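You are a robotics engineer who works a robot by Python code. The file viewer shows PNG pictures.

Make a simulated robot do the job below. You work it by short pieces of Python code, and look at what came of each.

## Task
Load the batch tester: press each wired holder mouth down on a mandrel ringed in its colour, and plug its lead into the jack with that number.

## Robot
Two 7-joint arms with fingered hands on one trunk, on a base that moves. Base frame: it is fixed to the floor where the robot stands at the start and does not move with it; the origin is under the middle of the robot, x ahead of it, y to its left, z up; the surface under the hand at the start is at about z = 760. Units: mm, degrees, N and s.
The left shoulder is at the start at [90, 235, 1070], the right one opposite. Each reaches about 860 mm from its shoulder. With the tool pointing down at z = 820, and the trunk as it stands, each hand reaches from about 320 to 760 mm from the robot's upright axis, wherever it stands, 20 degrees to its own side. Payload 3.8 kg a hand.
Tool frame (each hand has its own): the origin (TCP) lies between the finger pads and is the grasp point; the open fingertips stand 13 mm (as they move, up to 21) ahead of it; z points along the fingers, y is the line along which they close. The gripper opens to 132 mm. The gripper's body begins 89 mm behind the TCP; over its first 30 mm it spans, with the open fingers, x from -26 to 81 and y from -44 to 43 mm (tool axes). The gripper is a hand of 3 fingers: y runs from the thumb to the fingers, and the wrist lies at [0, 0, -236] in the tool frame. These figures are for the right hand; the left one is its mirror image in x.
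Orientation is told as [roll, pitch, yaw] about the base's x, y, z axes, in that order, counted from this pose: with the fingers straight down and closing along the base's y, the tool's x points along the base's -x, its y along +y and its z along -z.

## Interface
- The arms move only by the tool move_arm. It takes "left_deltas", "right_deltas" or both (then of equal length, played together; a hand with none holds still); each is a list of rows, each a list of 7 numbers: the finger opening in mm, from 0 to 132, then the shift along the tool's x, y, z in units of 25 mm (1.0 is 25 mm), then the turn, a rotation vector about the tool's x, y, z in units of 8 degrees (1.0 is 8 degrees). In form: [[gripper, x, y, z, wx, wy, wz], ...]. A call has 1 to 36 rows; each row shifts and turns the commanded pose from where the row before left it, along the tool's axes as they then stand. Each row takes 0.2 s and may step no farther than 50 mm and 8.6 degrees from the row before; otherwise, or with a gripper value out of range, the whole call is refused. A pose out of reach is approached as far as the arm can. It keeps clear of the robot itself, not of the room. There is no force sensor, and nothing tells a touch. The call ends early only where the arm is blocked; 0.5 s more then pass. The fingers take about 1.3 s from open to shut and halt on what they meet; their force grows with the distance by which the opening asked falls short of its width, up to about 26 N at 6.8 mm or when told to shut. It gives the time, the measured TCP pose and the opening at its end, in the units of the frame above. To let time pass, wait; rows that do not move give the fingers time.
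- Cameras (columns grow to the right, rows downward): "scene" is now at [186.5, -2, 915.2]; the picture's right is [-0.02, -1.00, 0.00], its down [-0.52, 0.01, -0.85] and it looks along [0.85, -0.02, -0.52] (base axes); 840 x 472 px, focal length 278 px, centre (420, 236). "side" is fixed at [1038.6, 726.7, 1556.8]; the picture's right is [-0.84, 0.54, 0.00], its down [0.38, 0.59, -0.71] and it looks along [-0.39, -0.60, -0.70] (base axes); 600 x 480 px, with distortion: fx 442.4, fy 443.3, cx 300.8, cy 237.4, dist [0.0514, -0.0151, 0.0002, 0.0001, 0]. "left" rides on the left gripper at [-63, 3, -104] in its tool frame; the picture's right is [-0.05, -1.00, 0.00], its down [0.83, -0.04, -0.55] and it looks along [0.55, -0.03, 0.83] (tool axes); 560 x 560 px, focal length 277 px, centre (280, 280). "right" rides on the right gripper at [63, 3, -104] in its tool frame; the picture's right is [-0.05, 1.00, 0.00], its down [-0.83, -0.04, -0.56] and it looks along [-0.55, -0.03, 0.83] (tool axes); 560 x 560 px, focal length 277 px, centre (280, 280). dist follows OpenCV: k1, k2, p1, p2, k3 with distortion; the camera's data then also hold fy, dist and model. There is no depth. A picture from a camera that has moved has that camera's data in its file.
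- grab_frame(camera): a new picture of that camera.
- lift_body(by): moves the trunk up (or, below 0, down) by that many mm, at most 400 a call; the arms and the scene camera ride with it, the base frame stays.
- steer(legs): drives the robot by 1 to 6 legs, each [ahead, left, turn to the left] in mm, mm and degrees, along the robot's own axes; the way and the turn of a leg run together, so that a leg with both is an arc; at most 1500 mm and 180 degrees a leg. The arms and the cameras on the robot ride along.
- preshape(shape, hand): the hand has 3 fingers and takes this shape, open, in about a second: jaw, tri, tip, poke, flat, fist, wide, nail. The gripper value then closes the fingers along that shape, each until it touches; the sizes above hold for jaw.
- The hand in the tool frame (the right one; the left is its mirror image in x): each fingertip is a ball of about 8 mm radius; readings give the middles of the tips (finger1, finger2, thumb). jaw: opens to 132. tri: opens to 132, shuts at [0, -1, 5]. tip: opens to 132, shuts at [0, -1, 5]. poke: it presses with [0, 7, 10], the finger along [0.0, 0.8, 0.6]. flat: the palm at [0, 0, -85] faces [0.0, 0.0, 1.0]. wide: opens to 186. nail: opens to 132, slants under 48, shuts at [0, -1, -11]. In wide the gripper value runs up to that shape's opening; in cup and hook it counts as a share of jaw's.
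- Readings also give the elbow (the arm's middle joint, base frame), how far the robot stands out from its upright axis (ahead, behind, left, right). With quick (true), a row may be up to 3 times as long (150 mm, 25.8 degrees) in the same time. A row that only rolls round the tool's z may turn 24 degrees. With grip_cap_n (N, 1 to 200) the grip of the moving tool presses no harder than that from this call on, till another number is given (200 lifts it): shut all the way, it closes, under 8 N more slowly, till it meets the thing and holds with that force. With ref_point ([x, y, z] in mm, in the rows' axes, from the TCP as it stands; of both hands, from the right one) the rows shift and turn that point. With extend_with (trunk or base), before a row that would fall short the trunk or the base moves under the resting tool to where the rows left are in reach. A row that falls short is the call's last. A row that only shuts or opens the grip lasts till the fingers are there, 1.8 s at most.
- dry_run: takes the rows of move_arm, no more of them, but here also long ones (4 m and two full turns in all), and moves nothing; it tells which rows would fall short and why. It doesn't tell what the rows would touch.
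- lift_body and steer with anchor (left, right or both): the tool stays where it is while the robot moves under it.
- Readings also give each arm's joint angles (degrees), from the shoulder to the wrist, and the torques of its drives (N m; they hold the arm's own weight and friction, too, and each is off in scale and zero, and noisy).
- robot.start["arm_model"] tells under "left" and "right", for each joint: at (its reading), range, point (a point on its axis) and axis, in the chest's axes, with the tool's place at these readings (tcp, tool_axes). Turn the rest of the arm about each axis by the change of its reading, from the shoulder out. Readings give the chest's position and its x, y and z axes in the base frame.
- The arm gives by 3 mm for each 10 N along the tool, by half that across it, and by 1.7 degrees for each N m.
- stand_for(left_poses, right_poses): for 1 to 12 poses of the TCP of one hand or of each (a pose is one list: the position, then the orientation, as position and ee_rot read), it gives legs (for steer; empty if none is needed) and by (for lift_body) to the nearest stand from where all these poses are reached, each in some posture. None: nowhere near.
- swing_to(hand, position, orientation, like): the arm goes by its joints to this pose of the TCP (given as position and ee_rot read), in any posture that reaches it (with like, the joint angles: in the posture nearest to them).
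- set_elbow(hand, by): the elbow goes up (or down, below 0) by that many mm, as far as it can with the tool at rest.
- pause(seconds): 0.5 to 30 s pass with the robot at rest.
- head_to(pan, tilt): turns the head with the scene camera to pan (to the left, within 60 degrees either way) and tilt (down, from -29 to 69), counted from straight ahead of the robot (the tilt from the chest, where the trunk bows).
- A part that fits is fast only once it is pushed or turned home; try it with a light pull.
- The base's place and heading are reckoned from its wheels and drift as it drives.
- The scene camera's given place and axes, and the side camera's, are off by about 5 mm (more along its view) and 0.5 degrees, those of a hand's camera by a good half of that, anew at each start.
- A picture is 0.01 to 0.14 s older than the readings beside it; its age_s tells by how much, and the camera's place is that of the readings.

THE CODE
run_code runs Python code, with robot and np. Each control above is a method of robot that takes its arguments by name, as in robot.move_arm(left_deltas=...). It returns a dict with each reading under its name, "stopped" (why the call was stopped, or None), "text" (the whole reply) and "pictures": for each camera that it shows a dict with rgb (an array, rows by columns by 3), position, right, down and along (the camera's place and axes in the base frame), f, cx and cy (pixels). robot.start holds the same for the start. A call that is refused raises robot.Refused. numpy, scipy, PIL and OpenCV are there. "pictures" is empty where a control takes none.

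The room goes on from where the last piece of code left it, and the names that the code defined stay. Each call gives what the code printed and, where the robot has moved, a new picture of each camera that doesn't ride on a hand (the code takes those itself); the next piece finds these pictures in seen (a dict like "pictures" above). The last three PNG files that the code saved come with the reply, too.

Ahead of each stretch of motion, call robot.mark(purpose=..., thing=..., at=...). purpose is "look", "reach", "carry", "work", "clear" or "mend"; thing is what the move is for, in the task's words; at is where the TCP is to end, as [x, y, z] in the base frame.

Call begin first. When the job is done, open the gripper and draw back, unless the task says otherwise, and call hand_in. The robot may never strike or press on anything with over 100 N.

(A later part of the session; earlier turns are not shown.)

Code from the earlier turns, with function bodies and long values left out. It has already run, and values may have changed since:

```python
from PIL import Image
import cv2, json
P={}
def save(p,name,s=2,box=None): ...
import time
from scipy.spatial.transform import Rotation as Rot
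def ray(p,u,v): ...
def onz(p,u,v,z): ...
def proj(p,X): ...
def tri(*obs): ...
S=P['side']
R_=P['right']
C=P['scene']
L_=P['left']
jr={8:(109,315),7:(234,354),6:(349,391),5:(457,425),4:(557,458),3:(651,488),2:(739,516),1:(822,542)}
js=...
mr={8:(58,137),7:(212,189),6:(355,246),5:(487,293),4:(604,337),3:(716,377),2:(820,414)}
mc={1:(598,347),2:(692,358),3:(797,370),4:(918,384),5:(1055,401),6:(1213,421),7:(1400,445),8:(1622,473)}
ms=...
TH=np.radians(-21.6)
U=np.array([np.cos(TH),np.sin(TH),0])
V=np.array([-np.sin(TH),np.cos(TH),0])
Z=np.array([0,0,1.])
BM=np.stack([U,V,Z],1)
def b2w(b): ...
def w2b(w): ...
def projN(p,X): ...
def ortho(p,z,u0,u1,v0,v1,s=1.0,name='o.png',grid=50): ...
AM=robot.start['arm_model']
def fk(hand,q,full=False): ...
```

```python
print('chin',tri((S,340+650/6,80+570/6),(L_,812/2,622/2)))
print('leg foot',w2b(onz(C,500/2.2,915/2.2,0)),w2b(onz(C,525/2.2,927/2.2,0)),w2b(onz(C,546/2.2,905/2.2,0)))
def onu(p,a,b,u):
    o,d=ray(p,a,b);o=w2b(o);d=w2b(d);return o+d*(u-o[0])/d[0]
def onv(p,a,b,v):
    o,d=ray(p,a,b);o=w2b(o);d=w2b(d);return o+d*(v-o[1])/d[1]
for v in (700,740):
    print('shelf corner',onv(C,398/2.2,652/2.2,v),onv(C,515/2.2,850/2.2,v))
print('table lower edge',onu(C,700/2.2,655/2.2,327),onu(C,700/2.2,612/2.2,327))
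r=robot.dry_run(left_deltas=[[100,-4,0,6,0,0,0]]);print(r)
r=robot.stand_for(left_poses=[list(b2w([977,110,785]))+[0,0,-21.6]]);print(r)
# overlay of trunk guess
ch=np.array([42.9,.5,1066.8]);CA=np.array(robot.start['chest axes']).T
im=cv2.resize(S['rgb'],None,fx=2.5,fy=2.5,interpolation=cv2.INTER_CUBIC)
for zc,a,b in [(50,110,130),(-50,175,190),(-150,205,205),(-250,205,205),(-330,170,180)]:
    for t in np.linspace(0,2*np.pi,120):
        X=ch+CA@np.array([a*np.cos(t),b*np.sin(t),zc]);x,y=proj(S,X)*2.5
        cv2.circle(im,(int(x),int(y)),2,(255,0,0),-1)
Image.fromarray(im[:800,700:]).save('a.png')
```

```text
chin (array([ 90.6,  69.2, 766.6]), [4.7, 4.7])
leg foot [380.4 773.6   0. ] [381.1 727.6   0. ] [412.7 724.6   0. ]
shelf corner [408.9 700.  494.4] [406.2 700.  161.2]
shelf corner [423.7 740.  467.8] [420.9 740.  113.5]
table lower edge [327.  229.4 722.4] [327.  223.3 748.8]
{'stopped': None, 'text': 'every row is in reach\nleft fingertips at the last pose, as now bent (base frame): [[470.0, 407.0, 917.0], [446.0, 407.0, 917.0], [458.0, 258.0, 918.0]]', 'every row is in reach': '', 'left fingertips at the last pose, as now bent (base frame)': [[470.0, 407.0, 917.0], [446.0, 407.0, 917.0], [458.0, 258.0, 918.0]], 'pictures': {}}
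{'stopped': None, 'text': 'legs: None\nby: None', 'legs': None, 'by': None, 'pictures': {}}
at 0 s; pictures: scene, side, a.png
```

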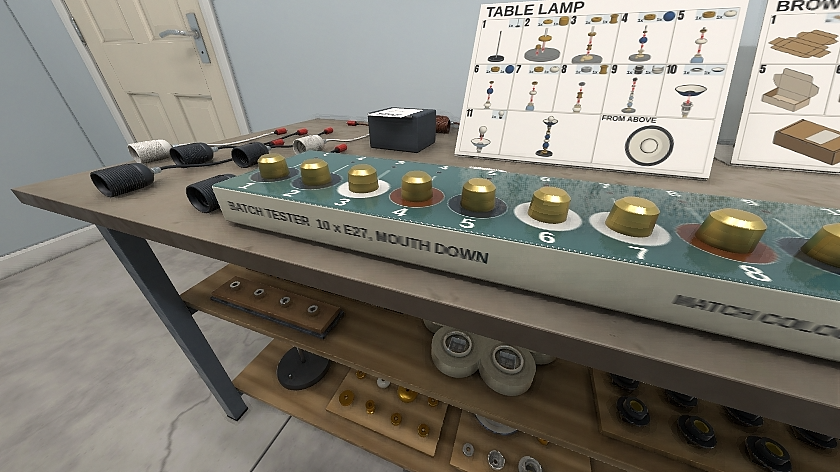

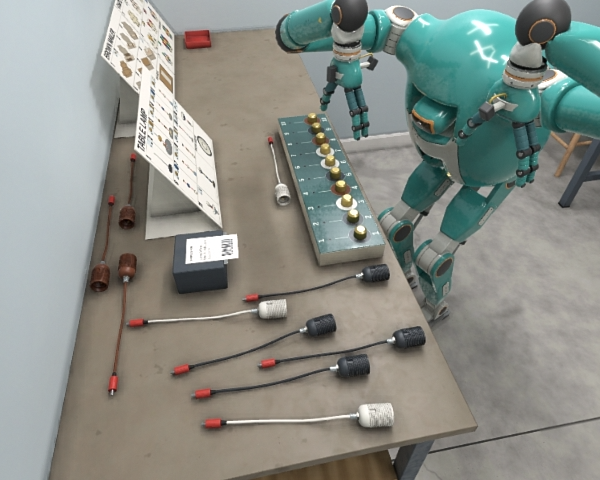

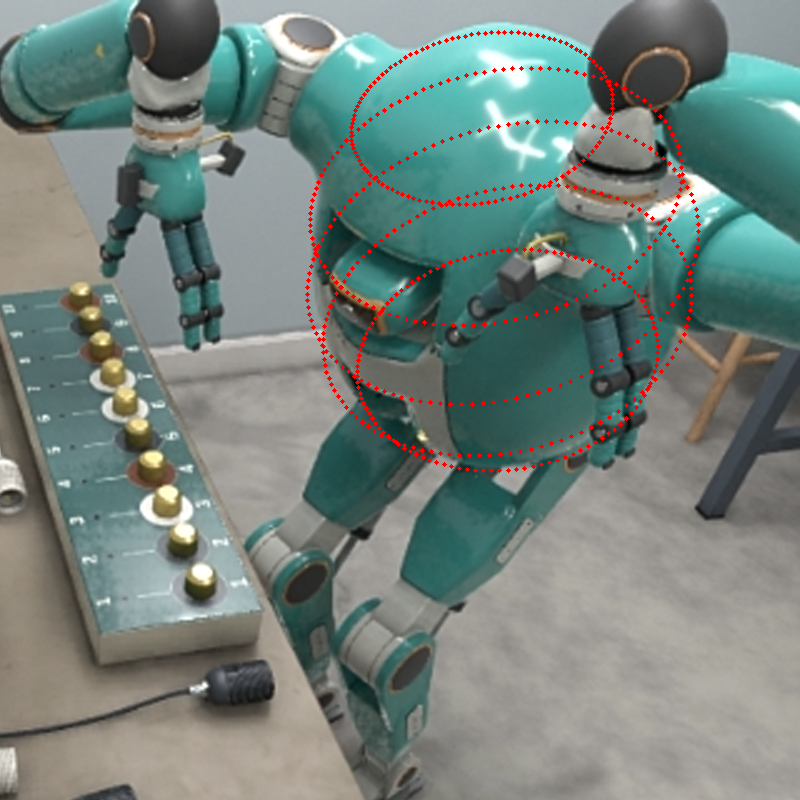

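```python
lib=r'''
import numpy as np, cv2
from scipy.spatial.transform import Rotation as Rot, Slerp
from scipy.optimize import least_squares
R0=np.diag([-1.,1,-1])
def e2R(e): return Rot.from_euler('xyz',e,degrees=True).as_matrix()@R0
def R2e(R): return Rot.from_matrix(R@R0.T).as_euler('xyz',degrees=True)
def unit(a): a=np.array(a,float); return a/np.linalg.norm(a)
def rz(d): c,s=np.cos(np.radians(d)),np.sin(np.radians(d)); return np.array([[c,-s,0],[s,c,0],[0,0,1.]])
def rax(a,d): return Rot.from_rotvec(unit(a)*np.radians(d)).as_matrix()
_K={}
for h in ('left','right'):
    m=AM[h];Ks=[]
    for i in range(7):
        a=unit(m['axis'][i]);K=np.array([[0,-a[2],a[1]],[a[2],0,-a[0]],[-a[1],a[0],0]])
        Ks.append((np.array(m['point'][i]),a,K,K@K,m['at'][i]))
    u_,_,v_=np.linalg.svd(np.array(m['tool_axes']).T)
    _K[h]=(Ks,np.array(m['tcp']),u_@v_)
QL=np.array(AM['left']['range'])
I3=np.eye(3)
def fk(hand,q):
    Ks,tcp,TA=_K[hand];R=I3;t=np.zeros(3);pts=np.zeros((7,3));axs=np.zeros((7,3))
    for i,(p,a,K,K2,at) in enumerate(Ks):
        pts[i]=R@p+t;axs[i]=R@a
        th=np.radians(q[i]-at);Ri=I3+np.sin(th)*K+(1-np.cos(th))*K2
        t=t+R@(p-Ri@p);R=R@Ri
    return R@tcp+t,R@TA,pts,axs
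CH0=np.array([40.2,0,1066.8]);CA0=np.array([[0.8868,0,-0.4622],[0,1,0],[0.4622,0,0.8868]]).T
def chest_b(st):   # stand (u,v,heading rel. to bench) -> chest in bench frame
    R=rz(st[2]);return np.array([st[0],st[1],0])+R@CH0,R@CA0
def sdbox(X,lo,hi):
    lo=np.array(lo,float);hi=np.array(hi,float);d=np.abs(X-(lo+hi)/2)-(hi-lo)/2
    return np.linalg.norm(np.maximum(d,0),axis=-1)+np.minimum(d.max(-1),0)
_bd=unit([156,0,264]);_bn=np.array([_bd[2],0,-_bd[0]])
MV={k:333.2-58.8*(k-1) for k in range(1,11)}
DONE=[]
def env(X):
    d={}
    d['table']=sdbox(X,[327,-1200,722],[1054,790,760])
    d['tester']=sdbox(X,[357,-238,750],[515,375,812])
    d['box']=sdbox(X,[705,288,750],[850,408,844])
    d['wall']=1054-X[:,0]
    Y=X-np.array([732,0,762]);Yb=np.stack([Y@_bd,Y[:,1],Y@_bn],1)
    d['board']=np.minimum(sdbox(Yb,[0,-205,-3],[308,200,5]),sdbox(X,[860,-130,760],[920,120,960]))
    d['board2']=sdbox(X,[800,-750,760],[1050,-225,1030])
    dm=np.full(len(X),1e4)
    for k in MV:
        r,top=(20,875) if k in DONE else (13.5,834)
        a=np.hypot(X[:,0]-407,X[:,1]-MV[k])-r;b=X[:,2]-top
        dm=np.minimum(dm,np.hypot(np.maximum(a,0),np.maximum(b,0))+np.minimum(np.maximum(a,b),0))
    d['mand']=dm
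    da=np.full(len(X),1e4)
    for k in DONE: da=np.minimum(da,sdbox(X,[402,MV[k]-8,812],[492,MV[k]+8,975]))
    d['arcs']=da
    return d
def trunk_sd(Xc):  # chest frame
    Y=(Xc-np.array([0,0,-190.]))/np.array([205,205,290.]);n=np.linalg.norm(Y,axis=1)
    return (n-1)*205
def arm_spheres(hand,q):
    tcp,T,pts,_=fk(hand,q);s=1 if hand=='right' else -1
    sp=[];nm=[]
    for t in (.5,.75,1): sp.append([*(pts[1]+(pts[3]-pts[1])*t),60+6*t]);nm.append('upper')
    for t in (.2,.4,.6,.8,1): sp.append([*(pts[3]+(pts[5]-pts[3])*t),58-10*t]);nm.append('fore')
    for z,r in ((-195,42),(-160,40),(-120,42)): sp.append([*(tcp+T@[0,0,z]),r]);nm.append('hand')
    sp.append([*(tcp+T@[s*66,3,-108]),22]);nm.append('cam')
    return np.array(sp),nm
def clear(hand,q,cp,cR):
    sp,nm=arm_spheres(hand,q);X=sp[:,:3]@cR.T+cp;d=env(X)
    out={k:v-sp[:,3] for k,v in d.items()}
    out['trunk']=trunk_sd(sp[:,:3])-sp[:,3];out['trunk'][0]+=30
    return out,nm
def ik(hand,p,R,cp,cR,q0,wenv=1.,wq=0.02,margin=25):
    pc=cR.T@(p-cp);Rc=cR.T@R;q0=np.clip(np.array(q0,float),QL[:,0]+.5,QL[:,1]-.5)
    def f(q):
        t,T,_,_=fk(hand,q)
        r=[t-pc,Rot.from_matrix(Rc.T@T).as_rotvec()*250,wq*(q-q0),0.1*np.maximum(0,15-np.minimum(q-QL[:,0],QL[:,1]-q))]
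        if wenv:
            c,_=clear(hand,q,cp,cR);r.append(0.05*wenv*np.maximum(0,margin-np.min(list(c.values()),0)))
        return np.concatenate(r)
    s=least_squares(f,q0,bounds=(QL[:,0],QL[:,1]),xtol=1e-4,ftol=1e-4,max_nfev=40)
    q=s.x;err=np.linalg.norm(s.fun[:6]);c,nm=clear(hand,q,cp,cR)
    k=min(c,key=lambda k:c[k].min())
    return q,err,(k,nm[int(c[k].argmin())],round(float(c[k].min()))),s.cost
def ikms(hand,p,R,cp,cR,seeds=None):
    sg=1 if hand=='right' else -1
    seeds=seeds or [[70,50,-40,80,sg*a,b,c] for a,b in ((90,-sg*70),(-90,sg*70)) for c in (-90,60)]
    return sorted([ik(hand,p,R,cp,cR,s,wq=0.005) for s in seeds],key=lambda r:r[3])
def toolR(hand,z,camside):
    z=unit(z);c=np.array(camside,float);c=unit(c-z*(c@z));x=c if hand=='right' else -c
    return np.stack([x,np.cross(z,x),z],1)
def hdir(psi): return np.array([np.cos(np.radians(psi)),np.sin(np.radians(psi)),0])
def placeR(hand,psi,al): return toolR(hand,hdir(psi)*np.cos(np.radians(al))-Z*np.sin(np.radians(al)),Z)
def pickR(hand,mouth,al,roll=0):
    m=unit(mouth);dn=rax(m,roll)@(-Z);dn=unit(dn-m*(dn@m))
    return toolR(hand,dn*np.cos(np.radians(al))+m*np.sin(np.radians(al)),-m)
'''
open('lib1.py','w').write(lib);exec(lib)
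st0=(*w2b([2.7,-4.1,0])[:2],21.7)
cp,cR=chest_b(st0)
for h in ('left','right'):
    t,T,pts,_=fk(h,robot.start[h+'_joint angles']);print(b2w(cp+cR@t),robot.start[h+'_position'],R2e(BM@cR@T),b2w(cp+cR@pts[3]))
def show(h,p,R,st,n=2,tag=''):
    cp,cR=chest_b(st)
    for q,e,c,cost in ikms(h,np.array(p,float),R,cp,cR)[:n]:
        print(tag,h,np.round(q),'err %.1f'%e,c,'elb',np.round(cp+cR@fk(h,q)[2][3]))
t0=time.time()
show('right',[560,95,785],pickR('right',[0,1,0],30),st0,tag='W3 pick')
for psi in (35,50,70,90):
    show('right',[407,MV[7],850],placeR('right',psi,30),st0,tag='place7 %d'%psi)
print(time.time()-t0)
```

```text
[ 357.3  329.6 1072.4] [357.8, 333.9, 1072.6] [-0.1 -0.   0.2] [ 181.6  526.3 1166.6]
[ 438.8  -23.8 1009.5] [438.9, -20.9, 1008.3] [ 0.  -0.   0.2] [ 407.2 -290.6 1114.3]
W3 pick right [  72.   57.  -39.  103. -102.   72.   73.] err 0.0 ('tester', 'cam', 32) elb [ 452. -298.  945.]
W3 pick right [  70.   55.  -35.  103.   76.  -75. -107.] err 0.0 ('tester', 'cam', 32) elb [ 447. -293.  929.]
place7 35 right [-11. -17. -11. 144.  11. -40.  58.] err 96.3 ('trunk', 'upper', -106) elb [ -43. -175.  798.]
place7 35 right [-11. -17. -11. 144.  11. -40.  58.] err 96.3 ('trunk', 'upper', -107) elb [ -43. -175.  798.]
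place7 50 right [   2.   59.    0.  144. -137.   33.  -75.] err 77.5 ('mand', 'hand', -11) elb [ 213. -479.  895.]
place7 50 right [   2.   60.    0.  144. -138.   32.  -74.] err 77.5 ('mand', 'hand', -11) elb [ 214. -480.  897.]
place7 70 right [ -66.  112.   56.  144.  -39.  -17. -155.] err 15.8 ('mand', 'hand', 28) elb [ 336. -455. 1140.]
place7 70 right [-66. 110.  63. 144.  -1. -11. 172.] err 26.1 ('mand', 'hand', 44) elb [ 327. -460. 1144.]
place7 90 right [  8.  71.   9. 139.  98. -42.  55.] err 0.0 ('mand', 'hand', 34) elb [ 266. -487.  947.]
place7 90 right [   7.   73.    8.  139.  -81.   40. -125.] err 0.0 ('mand', 'hand', 34) elb [ 270. -490.  958.]
8.112858057022095
at 0 s; pictures: none, as the robot has not moved
```

```python
def body_clear(st):
    cp,cR=chest_b(st);pts=[]
    for zc,a,b in [(50,110,130),(-50,175,190),(-100,195,200),(-150,205,205),(-200,207,207),(-250,205,205),(-290,190,195),(-330,170,180)]:
        for t in np.linspace(0,2*np.pi,72): pts.append(cp+cR@np.array([a*np.cos(t),b*np.sin(t),zc]))
    pts=np.array(pts);d=env(pts)
    R=rz(st[2]);kn=[(np.array([st[0],st[1],0])+R@[101,y,458])[0]+58*abs(R[0,0]) for y in (165,-165)]
    return {k:round(float(d[k].min())) for k in ('table','tester')},'knee u',round(max(kn)),'shoulder',np.round(cp+cR@[20,243,0])
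for st in [(150,400,-55),(140,400,-55),(150,400,-45),(170,400,-35),(180,400,-25),(120,400,-65)]:
    print(st,body_clear(st))
st=(140,400,-52)
DONE=[]
show('left',[962,280,783],pickR('left',[0,-1,0],25,0),st,1,'B1')
for roll in (15,-15):
    print(np.round(pickR('left',[0,-1,0],25,roll)[:,2],2),np.round(pickR('left',[0,1,0],25,roll)[:,2],2))
```

```text
(150, 400, -55) ({'table': 33, 'tester': 55}, 'knee u', 376, 'shoulder', array([ 382.,  492., 1058.]))
(140, 400, -55) ({'table': 42, 'tester': 64}, 'knee u', 366, 'shoulder', array([ 372.,  492., 1058.]))
(150, 400, -45) ({'table': 41, 'tester': 60}, 'knee u', 379, 'shoulder', array([ 363.,  531., 1058.]))
(170, 400, -35) ({'table': 30, 'tester': 45}, 'knee u', 395, 'shoulder', array([ 357.,  566., 1058.]))
(180, 400, -25) ({'table': 29, 'tester': 39}, 'knee u', 394, 'shoulder', array([ 335.,  596., 1058.]))
(120, 400, -65) ({'table': 53, 'tester': 74}, 'knee u', 337, 'shoulder', array([ 365.,  450., 1058.]))
B1 left [ 64.  72. -15.  44. -92.  81.  30.] err 0.0 ('wall', 'fore', 44) elb [693. 511. 991.]
[ 0.2 -0.4 -0.9] [-0.2  0.4 -0.9]
[-0.2 -0.4 -0.9] [ 0.2  0.4 -0.9]
at 0 s; pictures: none, as the robot has not moved
```

```python
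SE=[[60,60,-20,60,-90,80,30],[30,50,0,120,-90,40,0],[30,30,-30,120,0,40,0]]
def show(h,p,R,st,n=1,tag='',seeds=SE):
    cp,cR=chest_b(st)
    for q,e,c,cost in ikms(h,np.array(p,float),R,cp,cR,seeds)[:n]:
        print(tag,np.round(q),'err %.1f'%e,c,'elb',np.round(cp+cR@fk(h,q)[2][3]))
for st in [(145,400,-55),(145,330,-55)]:
    print(st)
    show('left',[962,280,783],pickR('left',[0,-1,0],30,0),st,1,'B1')
    for al in (0,15): show('left',[1018,312,783],pickR('left',[0,1,0],al,-18),st,1,'B2 %d'%al)
    for al,ro in ((-45,-15),(-35,-15),(-55,-20)): show('left',[976,112,783],pickR('left',[0,1,0],al,ro),st,1,'B3 %d'%al)
    for k in (10,8):
        for psi in (-45,-60,-90,-120): show('left',[407,MV[k],850],placeR('left',psi,30),st,1,'place %d %d'%(k,psi))
    show('left',[560,95,785],pickR('left',[0,1,0],15),st,1,'W3')
    show('left',[555,540,785],pickR('left',[-1,0,0],30),st,1,'K3')
    show('left',[645,478,785],pickR('left',[-1,0,0],30),st,1,'W2')
```

```text
(145, 400, -55)
B1 [ 50.  75.  -3.  50. -87.  78.  30.] err 0.0 ('wall', 'fore', 44) elb [695. 533. 981.]
B2 0 [ 66.  77. -29.  52.  66. -77.  44.] err 0.0 ('wall', 'hand', 31) elb [ 706.  493. 1012.]
B2 15 [ 77.  66. -26.  39.  42. -89.  42.] err 0.0 ('wall', 'hand', 30) elb [701. 421. 998.]
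B3 -45 [ 65.  67. -24.  48. 100. -50.  25.] err 0.0 ('board', 'cam', 13) elb [698. 462. 969.]
B3 -35 [ 70.  66. -25.  48.  84. -57.  36.] err 0.1 ('board', 'cam', 4) elb [699. 442. 977.]
B3 -55 [ 57.  64. -13.  49. 106. -45.  10.] err 0.0 ('board', 'cam', 25) elb [687. 479. 939.]
place 10 -45 [ 116.    9.  -89.   71. -149.   88.   16.] err 0.0 ('mand', 'hand', 56) elb [ 469.  151. 1042.]
place 10 -60 [ 120.   19.  -96.   84. -149.   75.   16.] err 0.0 ('mand', 'hand', 46) elb [ 516.  166. 1072.]
place 10 -90 [ 104.   35.  -80.   94. -157.   49.  -16.] err 0.0 ('mand', 'hand', 34) elb [ 604.  229. 1017.]
place 10 -120 [  89.   34.  -54.   81. -106.   37.  -99.] err 0.0 ('mand', 'hand', 47) elb [610. 262. 947.]
place 8 -45 [ 123.   20.  -99.  104. -141.  100.   37.] err 0.0 ('mand', 'hand', 56) elb [ 515.  166. 1094.]
place 8 -60 [ 124.   28. -103.  114. -149.   89.   32.] err 0.0 ('mand', 'hand', 46) elb [ 554.  187. 1108.]
place 8 -90 [  84.   43.  -64.  122. -164.   67.  -24.] err 0.1 ('mand', 'hand', 34) elb [642. 309. 941.]
place 8 -120 [  75.   48.  -48.  111. -120.   42.  -83.] err 0.0 ('box', 'upper', 25) elb [656. 355. 920.]
W3 [ 99.  53. -70.  94. -89. 100. -62.] err 0.0 ('tester', 'cam', 55) elb [ 671.  311. 1032.]
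K3 [-38.  60.  50. 130. -76.  98. -27.] err 0.0 ('table', 'cam', 64) elb [ 510.  788. 1026.]
W2 [-19.  74.  39. 112. -73. 100. -27.] err 0.0 ('box', 'hand', 41) elb [ 597.  726. 1015.]
(145, 330, -55)
B1 [ 36.  77.   9.  52. -85.  80.  25.] err 0.0 ('wall', 'fore', 44) elb [683. 507. 980.]
B2 0 [  53.   87.  -28.   59. -103.   71. -137.] err 0.0 ('wall', 'hand', 31) elb [ 700.  481. 1037.]
B2 15 [  79.   85.  -63.   53. -104.   76. -130.] err 0.0 ('wall', 'hand', 30) elb [ 710.  424. 1056.]
B3 -45 [ 51.  75. -19.  57. 108. -48.  22.] err 0.0 ('board', 'cam', 13) elb [695. 458. 977.]
B3 -35 [ 55.  71. -13.  59.  86. -58.  35.] err 0.1 ('board', 'cam', 4) elb [696. 438. 969.]
B3 -55 [ 45.  74. -17.  57. 126. -41.   3.] err 0.0 ('board', 'cam', 25) elb [688. 474. 965.]
place 10 -45 [ 115.   17.  -90.   92. -149.   99.   24.] err 0.0 ('mand', 'hand', 56) elb [ 511.   95. 1048.]
place 10 -60 [ 122.   25. -100.  103. -149.   84.   26.] err 0.0 ('mand', 'hand', 46) elb [ 543.  110. 1096.]
place 10 -90 [  94.   41.  -72.  111. -161.   60.  -19.] err 0.1 ('mand', 'hand', 34) elb [633. 204. 978.]
place 10 -120 [  83.   44.  -54.  100. -116.   37.  -86.] err 0.0 ('mand', 'hand', 46) elb [646. 246. 941.]
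place 8 -45 [ 134.   20. -109.  119. -131.  100.   55.] err 0.0 ('trunk', 'fore', 54) elb [ 498.   97. 1150.]
place 8 -60 [ 126.   30. -106.  128. -150.   98.   41.] err 0.0 ('mand', 'hand', 46) elb [ 561.  124. 1120.]
place 8 -90 [ 34. -19. -12. 134.  -1. -85.  68.] err 0.1 ('trunk', 'upper', -54) elb [299. 311. 759.]
place 8 -120 [  69.   57.  -48.  125. -125.   40.  -75.] err 0.0 ('box', 'upper', 25) elb [678. 343. 931.]
W3 [ 93.  63. -65. 110. -89. 100. -57.] err 0.0 ('tester', 'cam', 55) elb [ 695.  300. 1030.]
K3 [-47.  52.  55. 126. -79. 100. -41.] err 0.0 ('table', 'cam', 64) elb [ 458.  740. 1047.]
W2 [-36.  71.  48. 111. -73.  98. -38.] err 0.0 ('box', 'hand', 41) elb [ 561.  690. 1049.]
at 0 s; pictures: none, as the robot has not moved
```

```python
ortho(R_,812,330,540,-130,400,3.4,'o.png',grid=20)
ortho(L_,812,330,460,140,400,4,'o2.png',grid=20)
ortho(C,812,330,540,-170,400,3.2,'o3.png',grid=20)
```

```text
at 0 s; pictures: o.png, o2.png, o3.png
```

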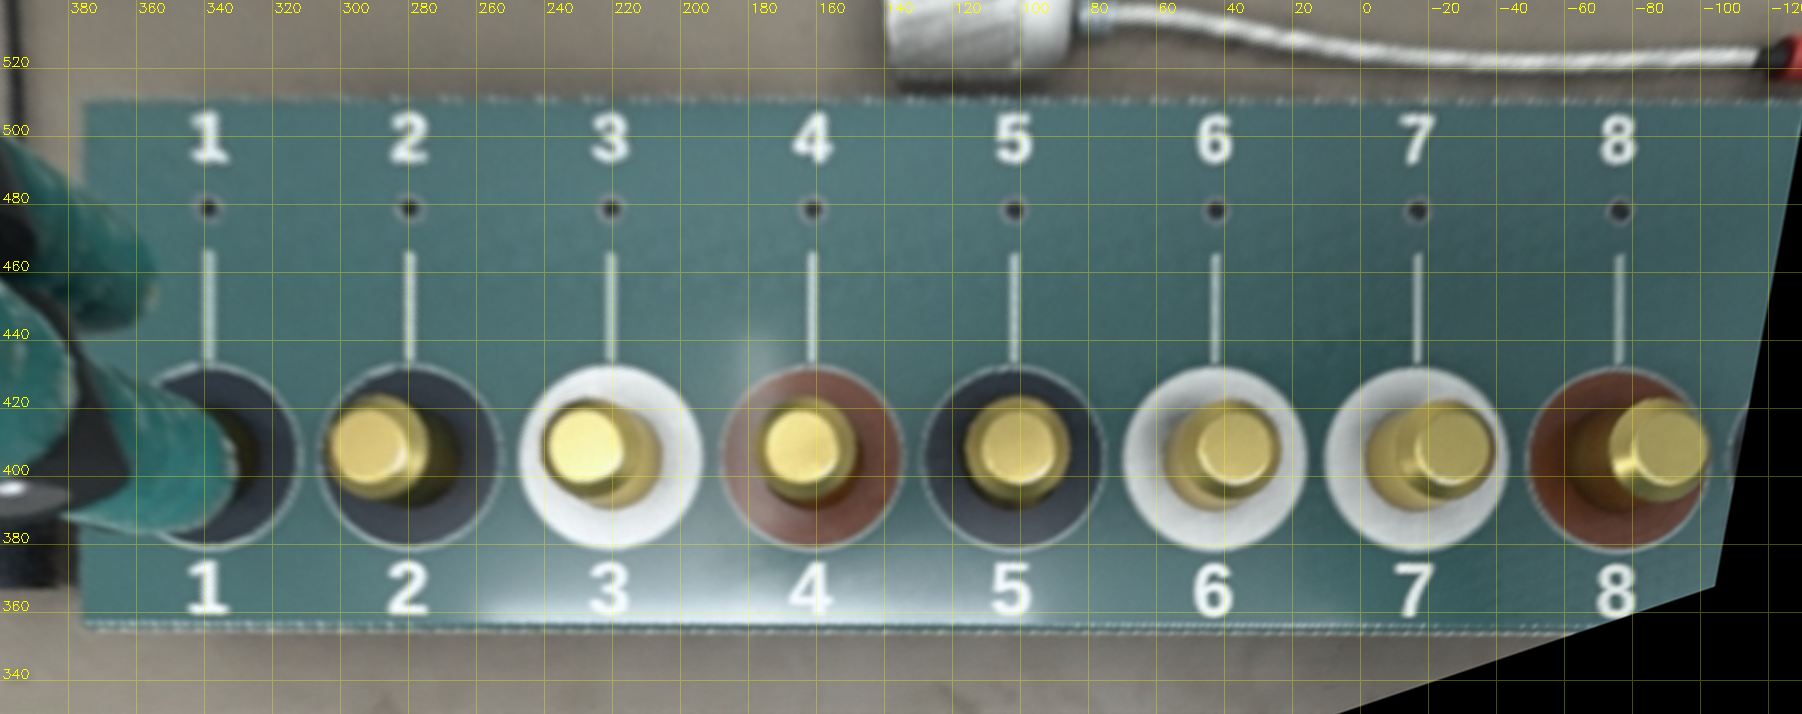

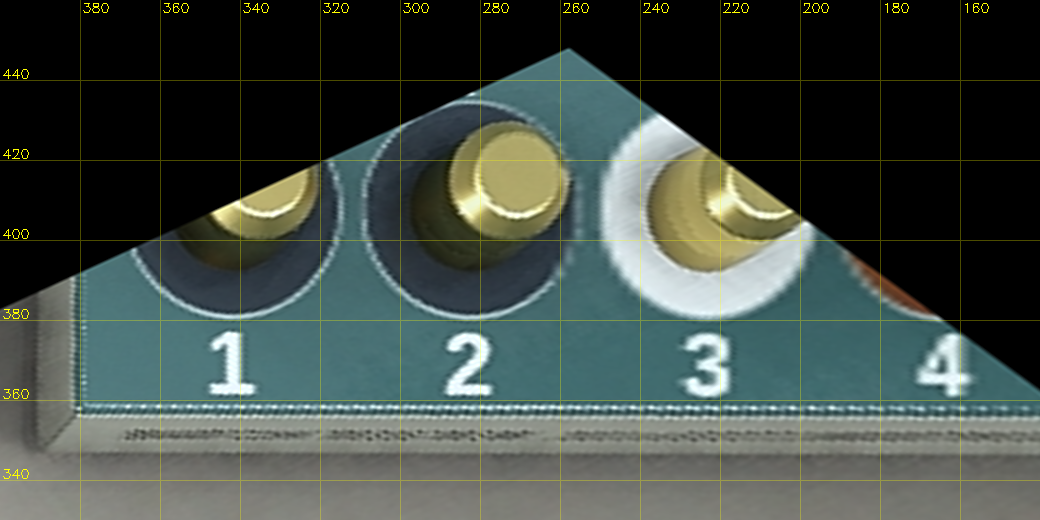

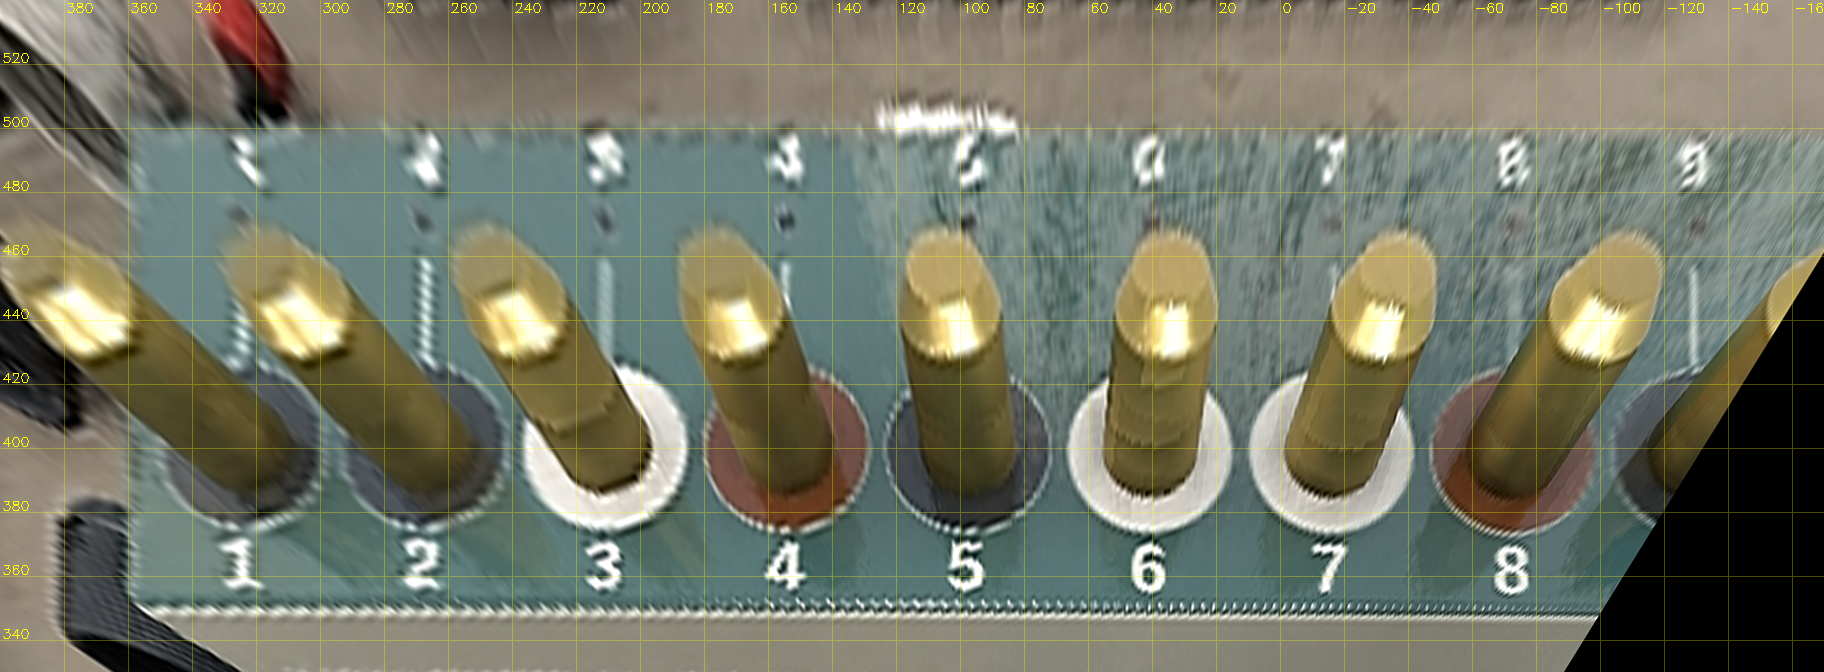

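```python
lib2=r'''
from scipy.ndimage import map_coordinates, gaussian_filter
def camadj(p,d):   # shift (camera axes) and turn (deg, camera axes)
    A=np.stack([p['right'],p['down'],p['along']],1);u_,_,v_=np.linalg.svd(A);A=u_@v_
    q=dict(p);q['position']=np.array(p['position'],float)+A@np.array(d[:3]);A=A@Rot.from_rotvec(np.radians(d[3:6])).as_matrix()
    q['right'],q['down'],q['along']=A.T;return q
def camB(p):
    q=dict(p);q['position']=BM.T@(np.array(p['position'],float)-BO)
    for k in ('right','down','along'): q[k]=BM.T@p[k]
    return q
def pj(p,X):
    a,b,d=projN(p,np.array(X,float));return np.stack([a,b],-1)
def circ(c,r,n=36,ax=(0,0,1),t0=0,t1=2*np.pi,ref=None):
    ax=unit(ax);e1=unit(np.cross(ax,[0.01,1,0.02] if abs(ax[1])<.9 else [1,0,0])) if ref is None else unit(ref-ax*(ref@ax));e2=np.cross(ax,e1)
    t=t0+(t1-t0)*(np.arange(n)+.5)/n
    return np.array(c)+r*(np.outer(np.cos(t),e1)+np.outer(np.sin(t),e2)),np.outer(-np.sin(t),e1)+np.outer(np.cos(t),e2)
def seg(a,b,n):
    a=np.array(a,float);b=np.array(b,float);t=(np.arange(n)+.5)/n
    return a+np.outer(t,b-a),np.tile(unit(b-a),(n,1))
def edges(p,X,T,w,sig=0.6):
    x=pj(p,X);t=pj(p,X+0.2*T)-x;t/=np.linalg.norm(t,axis=1,keepdims=True)+1e-9;n=np.stack([-t[:,1],t[:,0]],1)
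    key='sm%.1f'%sig
    if key not in p: p[key]=gaussian_filter(np.sqrt(p['rgb'].astype(float))*16,(sig,sig,0))
    im=p[key];s=np.arange(-w-.5,w+.51,.25);prof=0
    for o in (-1,0,1):
        Q=x[:,None]+s[None,:,None]*n[:,None]+o*t[:,None]
        prof=prof+np.stack([map_coordinates(im[...,c],[Q[...,1]-PO,Q[...,0]-PO],order=1,mode='nearest') for c in range(3)],-1)/3
    g=np.linalg.norm(prof[:,4:]-prof[:,:-4],axis=-1);ss=s[2:-2]
    i=(g*np.exp(-.5*(ss/(1.2*w))**2)).argmax(1);gm=g[np.arange(len(i)),i]
    H,W=im.shape[:2];ok=(x[:,0]>3)&(x[:,0]<W-4)&(x[:,1]>3)&(x[:,1]<H-4)&(i>0)&(i<len(ss)-1)&((X-p['position'])@p['along']>5)
    return x+ss[i][:,None]*n,n,np.clip(gm/15,0,1)*ok
PO=0.5
def efit(model,x0,sig,ws=(6,4,2.5,2),x1=None,fs=0.5):
    x0=np.array(x0,float);x=x0.copy() if x1 is None else np.array(x1,float);sig=np.array(sig,float)
    for w in ws:
        M=model(x);E=[edges(p,X,T,w) for p,X,T,m in M];ms=[m for *_,m in M]
        def f(x):
            r=[((pj(p,X)-e[0])*e[1]).sum(1)*e[2]*m for (p,X,T,_),e,m in zip(model(x),E,ms)]
            r=np.concatenate(r);c=max(fs,w/5);r=np.sign(r)*c*np.sqrt(np.log1p((r/c)**2))
            return np.concatenate([r/0.7,(x-x0)/sig])
        s=least_squares(f,x,x_scale=np.minimum(sig,1));x=s.x
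    sd=np.sqrt(np.diag(np.linalg.inv(s.jac.T@s.jac)))
    return x,sd
def overlay(p,Xs,name,s=2,box=None,cols=((255,0,255),(0,255,0),(255,255,0),(0,255,255)),r=1):
    im=Image.fromarray(p['rgb']);box=box or (0,0,im.width,im.height);box=tuple(int(b) for b in box);im=im.crop(box)
    im=np.array(im.resize((int(im.width*s),int(im.height*s)),Image.BICUBIC))
    for i,X in enumerate(Xs):
        X=np.atleast_2d(X);X=X[(X-p['position'])@p['along']>5]
        for a,b in (pj(p,X)-box[:2])*s-.5:
            if abs(a)<1e4 and abs(b)<1e4: cv2.circle(im,(int(a*16),int(b*16)),int(r*16),cols[i%len(cols)],-1,cv2.LINE_AA,4)
    if name: Image.fromarray(im).save(name)
    return im
TM=dict(u=407.,v=340.,z=810.,pitch=60.,jo=74.,rr=27.,mr=14.7,mh=22.,mt=10.7,ch=4.)
def mand(k,t=None): t=t or TM; return np.array([t['u'],t['v']-t['pitch']*(k-1),t['z']])
def jack(k,t=None): t=t or TM; return mand(k,t)+[t['jo'],0,0]
def cyl_hidden(X,o,c,r,z0,z1):
    d=o-X;hid=np.zeros(len(X),bool)
    for z in np.linspace(z0+1.5,z1,10):
        t=(z-X[:,2])/d[:,2];Q=X+t[:,None]*d
        hid|=(t>0)&(t<1)&(np.hypot(Q[:,0]-c[0],Q[:,1]-c[1])<r)
    return hid
def tester_model(p,t,ks=range(1,11),withm=True,vis=True):
    Xs=[];Ts=[];Ws=[]
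    def add(XT,w=1): Xs.append(XT[0]);Ts.append(XT[1]);Ws.append(np.full(len(XT[0]),float(w)))
    for k in ks:
        c=mand(k,t);add(circ(c,t['rr'],36),1 if k in (3,6,7) else .7);add(circ(jack(k,t),2.9,10))
        for sg in (-1,1): add(seg(c+[31,sg*1.2,0],c+[58,sg*1.2,0],4))
    X=np.concatenate(Xs);W=np.concatenate(Ws)
    if vis:
        for k in range(1,11):
            r,h=(22,64) if k in DONE else (t['mr']+1,t['mh'])
            W[cyl_hidden(X,p['position'],mand(k,t),r,t['z'],t['z']+h)]=0
    Ws=[W]
    if withm:
        for k in ks:
            c=mand(k,t);v=p['position']-c;v[2]=0;w=0 if k in DONE else 1
            add(circ(c,t['mr'],10,ref=v,t0=-1.3,t1=1.3),w)
            add(circ(c+[0,0,t['mh']],t['mt'],8,ref=v,t0=2.2,t1=2*np.pi-2.2),w)
            s=unit(np.cross(v,Z))
            if np.linalg.norm(v)>100:
                for sg in (-1,1): add(seg(c+sg*s*t['mr']+[0,0,4],c+sg*s*t['mr']+[0,0,t['mh']-t['ch']-1],3),w)
            else:
                for sg in (-1,1): add(seg(c+sg*s*t['mr']+[0,0,4],c+sg*s*t['mr']+[0,0,t['mh']-t['ch']-1],3),0)
    return np.concatenate(Xs),np.concatenate(Ts),np.concatenate(Ws)
'''
open('lib2.py','w').write(lib2);exec(lib2)
BO=np.zeros(3)
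cams0={c:camB(P[c]) for c in P}
for c in cams0: edges(cams0[c],*circ([407,200,810],10),2)
# each camera alone first
init={'right':[0,0,0,0,0,0],'left':[0]*6,'scene':[0]*6,'side':[0]*6}
def pnp(p,obs):
    f=lambda d:np.concatenate([(pj(camadj(p,d),np.array([o[0] for o in obs]))-np.array([o[1] for o in obs])).ravel()/0.7,d/[5,5,5,.5,.5,.5]])
    return least_squares(f,np.zeros(6)).x
top=lambda k:mand(k)+[0,0,22]
init['right']=pnp(cams0['right'],[(jack(k),np.array(jr[k])/2) for k in jr]+[(top(k),np.array(mr[k])/2) for k in mr])
init['scene']=pnp(cams0['scene'],[(top(k),np.array(mc[k])/2.2) for k in mc])
init['side']=pnp(cams0['side'],[(jack(k),np.array(js[k])/6+[240,90]) for k in js]+[(top(k),np.array(ms[k])/6+[240,90]) for k in ms])
print(init)
names=['right','left','scene','side'];keys=['u','v','z','pitch','jo','rr','mr','mh','mt']
def model(x):
    t=dict(TM);t.update(zip(keys,x[:9]));out=[]
    for i,c in enumerate(names):
        p=camadj(cams0[c],x[10+6*i:16+6*i]);R=rz(x[9]);p['position']=R@(p['position']-[407,70,0])+[407,70,0]
        for k in ('right','down','along'): p[k]=R@p[k]
        X,T,W=tester_model(p,t,{'right':range(2,9),'left':range(1,4),'scene':range(1,9),'side':range(1,11)}[c],vis=VIS)
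        out.append((p,X,T,W))
    return out
VIS=True
x0=[TM[k] for k in keys]+[0]+[0]*24;x1=[TM[k] for k in keys]+[0]+list(np.concatenate([init[c] for c in names]))
sig=[10,10,10,2,2,2,2,3,2,1]+[2,2,2.5,.2,.2,.2]*2+[3.5,3.5,5,.35,.35,.35]*2
t0=time.time();x,sd=efit(model,x0,sig,(4,2.5,2),x1);print(time.time()-t0)
np.set_printoptions(precision=2)
print(dict(zip(keys+['yaw'],np.round(x[:10],2))),sd[:10]);print(x[10:].reshape(4,6))
M=model(x)
overlay(M[0][0],[M[0][1][M[0][3]>0]],'a.png',3,(0,0,560,320));overlay(M[2][0],[M[2][1][M[2][3]>0]],'b.png',3,(220,130,820,300));overlay(M[3][0],[M[3][1][M[3][3]>0]],'c.png',6,(260,100,400,280))
```

```text
{'right': array([-3.5,  7.5,  0.3,  1.1,  0.2, -0. ]), 'left': [0, 0, 0, 0, 0, 0], 'scene': array([-1.6, -0.5, -9.4,  0.2, -0.4, -0. ]), 'side': array([-1.5,  1.8, -1.7, -0.2,  0.3, -0.4])}
208.67417526245117
{'u': np.float64(406.6), 'v': np.float64(340.93), 'z': np.float64(809.66), 'pitch': np.float64(59.77), 'jo': np.float64(74.44), 'rr': np.float64(26.59), 'mr': np.float64(15.09), 'mh': np.float64(22.27), 'mt': np.float64(9.73), 'yaw': np.float64(0.24)} [1.59 1.36 1.93 0.25 0.38 0.12 0.09 0.16 0.15 0.12]
[[-1.67  0.62  0.28 -0.06  0.1   0.07]
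 [-0.45  0.08  1.19 -0.04  0.09 -0.06]
 [-3.76 -1.18 -5.32  0.01 -0.2  -0.03]
 [-1.24  1.36  0.41 -0.32  0.23  0.07]]
at 0 s; pictures: a.png, b.png, c.png
```

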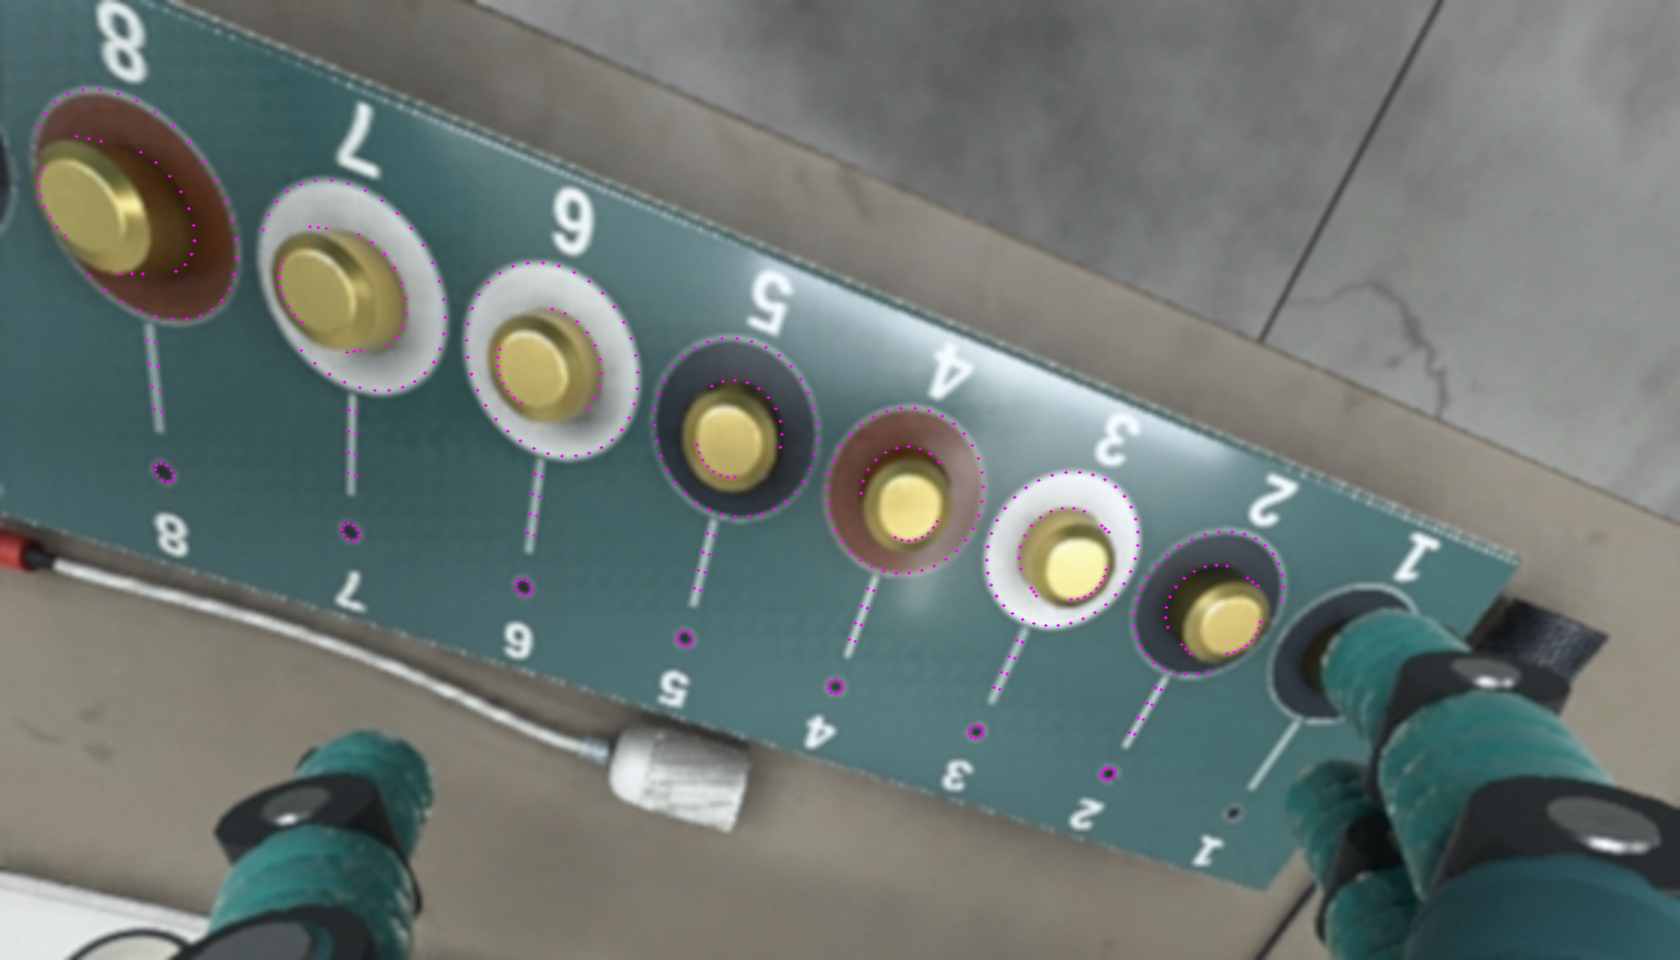

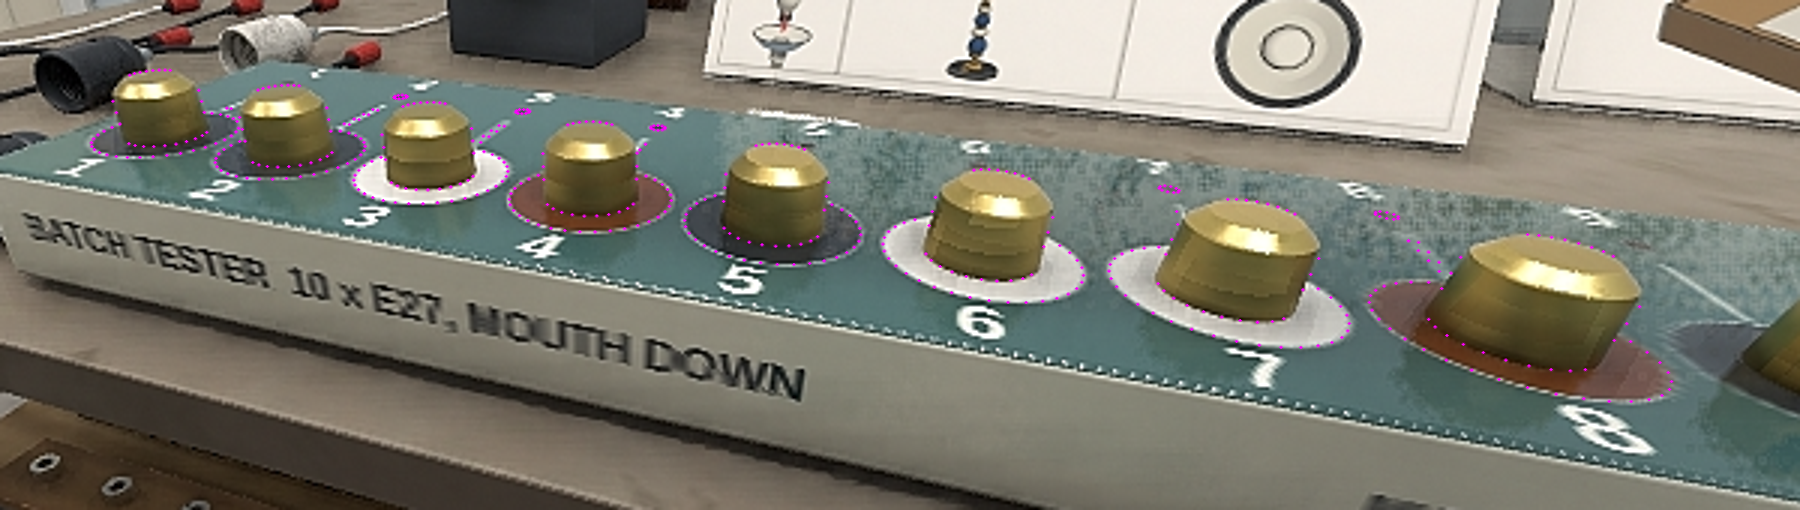

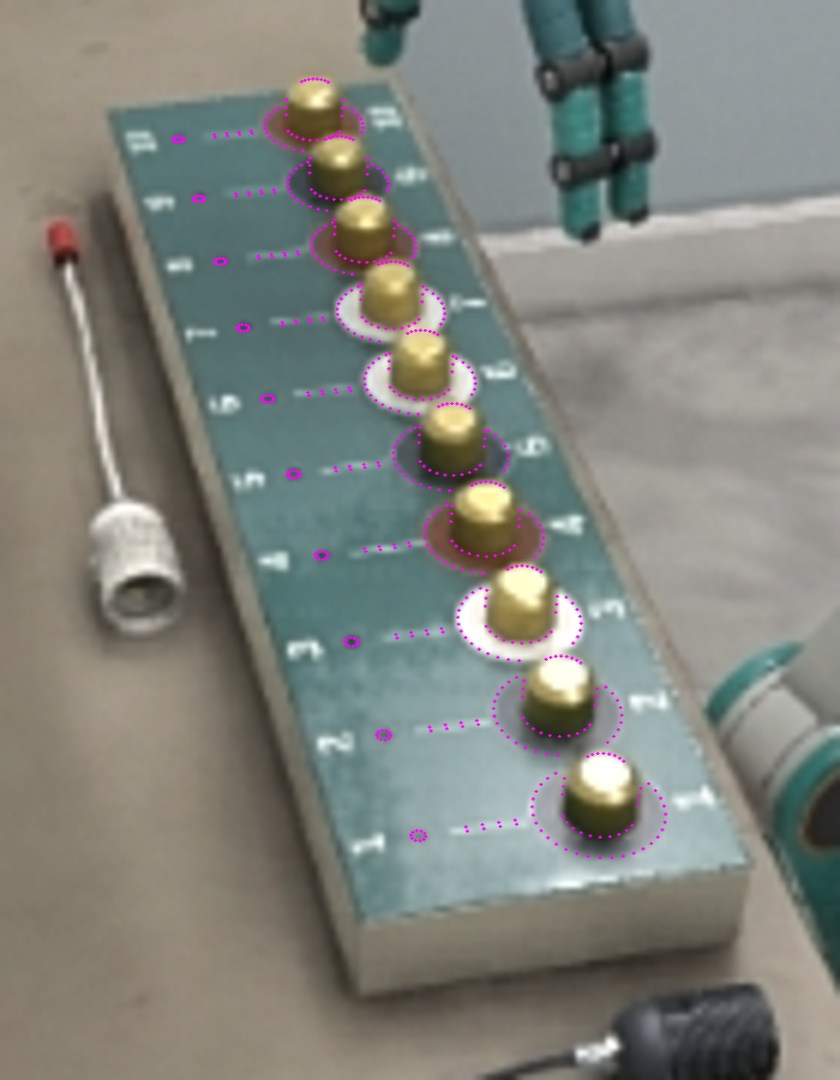

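```python
CAL={c:x[10+6*i:16+6*i].copy() for i,c in enumerate(names)}
c_=np.array([407,70,0.]);cw=BO+BM@c_
BM=BM@rz(-x[9]);BO=cw-BM@c_
TM.update(u=406.6,v=341.9,z=809.4,pitch=60.,jo=74.7,rr=26.7,mr=15.1,mh=22.3,mt=9.8)
MV={k:mand(k)[1] for k in range(1,11)}
def b2w(b): return BO+BM@np.array(b,float)
def w2b(w): return BM.T@(np.array(w,float)-BO)
SIDE=camB(camadj(P['side'],CAL['side']))
def cam(c,p):
    p={k:v for k,v in p.items() if not k.startswith('sm')}
    if c=='side':
        q={k:v for k,v in SIDE.items() if not k.startswith('sm')};q['rgb']=p['rgb'];return q
    return camB(camadj(p,CAL[c]))
def grab(c,n=1):
    ps=[robot.grab_frame(camera=c)['pictures'][c] for i in range(n)]
    p=dict(ps[-1]);p['rgb']=np.mean([q['rgb'] for q in ps],0).round().astype(np.uint8);return cam(c,p)
def ortho(p,z,u0,u1,v0,v1,s=1.0,name='o.png',grid=50):
    us=u1-(np.arange(int((u1-u0)*s))+.5)/s;vs=v1-(np.arange(int((v1-v0)*s))+.5)/s
    UU,VV=np.meshgrid(us,vs,indexing='ij')
    X=np.stack([UU,VV,UU*0+z],-1);a,b,d=projN(p,X);a[d<=0]=-10
    im=cv2.remap(p['rgb'],(a-.5).astype(np.float32),(b-.5).astype(np.float32),cv2.INTER_CUBIC).copy();ov=im.copy()
    gu=range(int(np.ceil(u0/grid))*grid,int(u1),grid);gv=range(int(np.ceil(v0/grid))*grid,int(v1),grid)
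    for u in gu: y=int((u1-u)*s);cv2.line(ov,(0,y),(im.shape[1],y),(255,255,0),1)
    for v in gv: x=int((v1-v)*s);cv2.line(ov,(x,0),(x,im.shape[0]),(255,255,0),1)
    im=cv2.addWeighted(ov,0.3,im,0.7,0)
    for u in gu: cv2.putText(im,str(u),(2,int((u1-u)*s)-2),0,0.45,(255,255,0),1)
    for v in gv: cv2.putText(im,str(v),(int((v1-v)*s)+2,12),0,0.45,(255,255,0),1)
    Image.fromarray(im).save(name)
K0={c:cam(c,P[c]) for c in P}
ortho(K0['side'],780,330,980,380,800,2.4,'a.png',20)
ortho(K0['side'],780,920,1080,-220,640,2.1,'b.png',20)
save(P['right'],'c.png',6,(170,220,470,470))
```

```text
at 0 s; pictures: a.png, b.png, c.png
```

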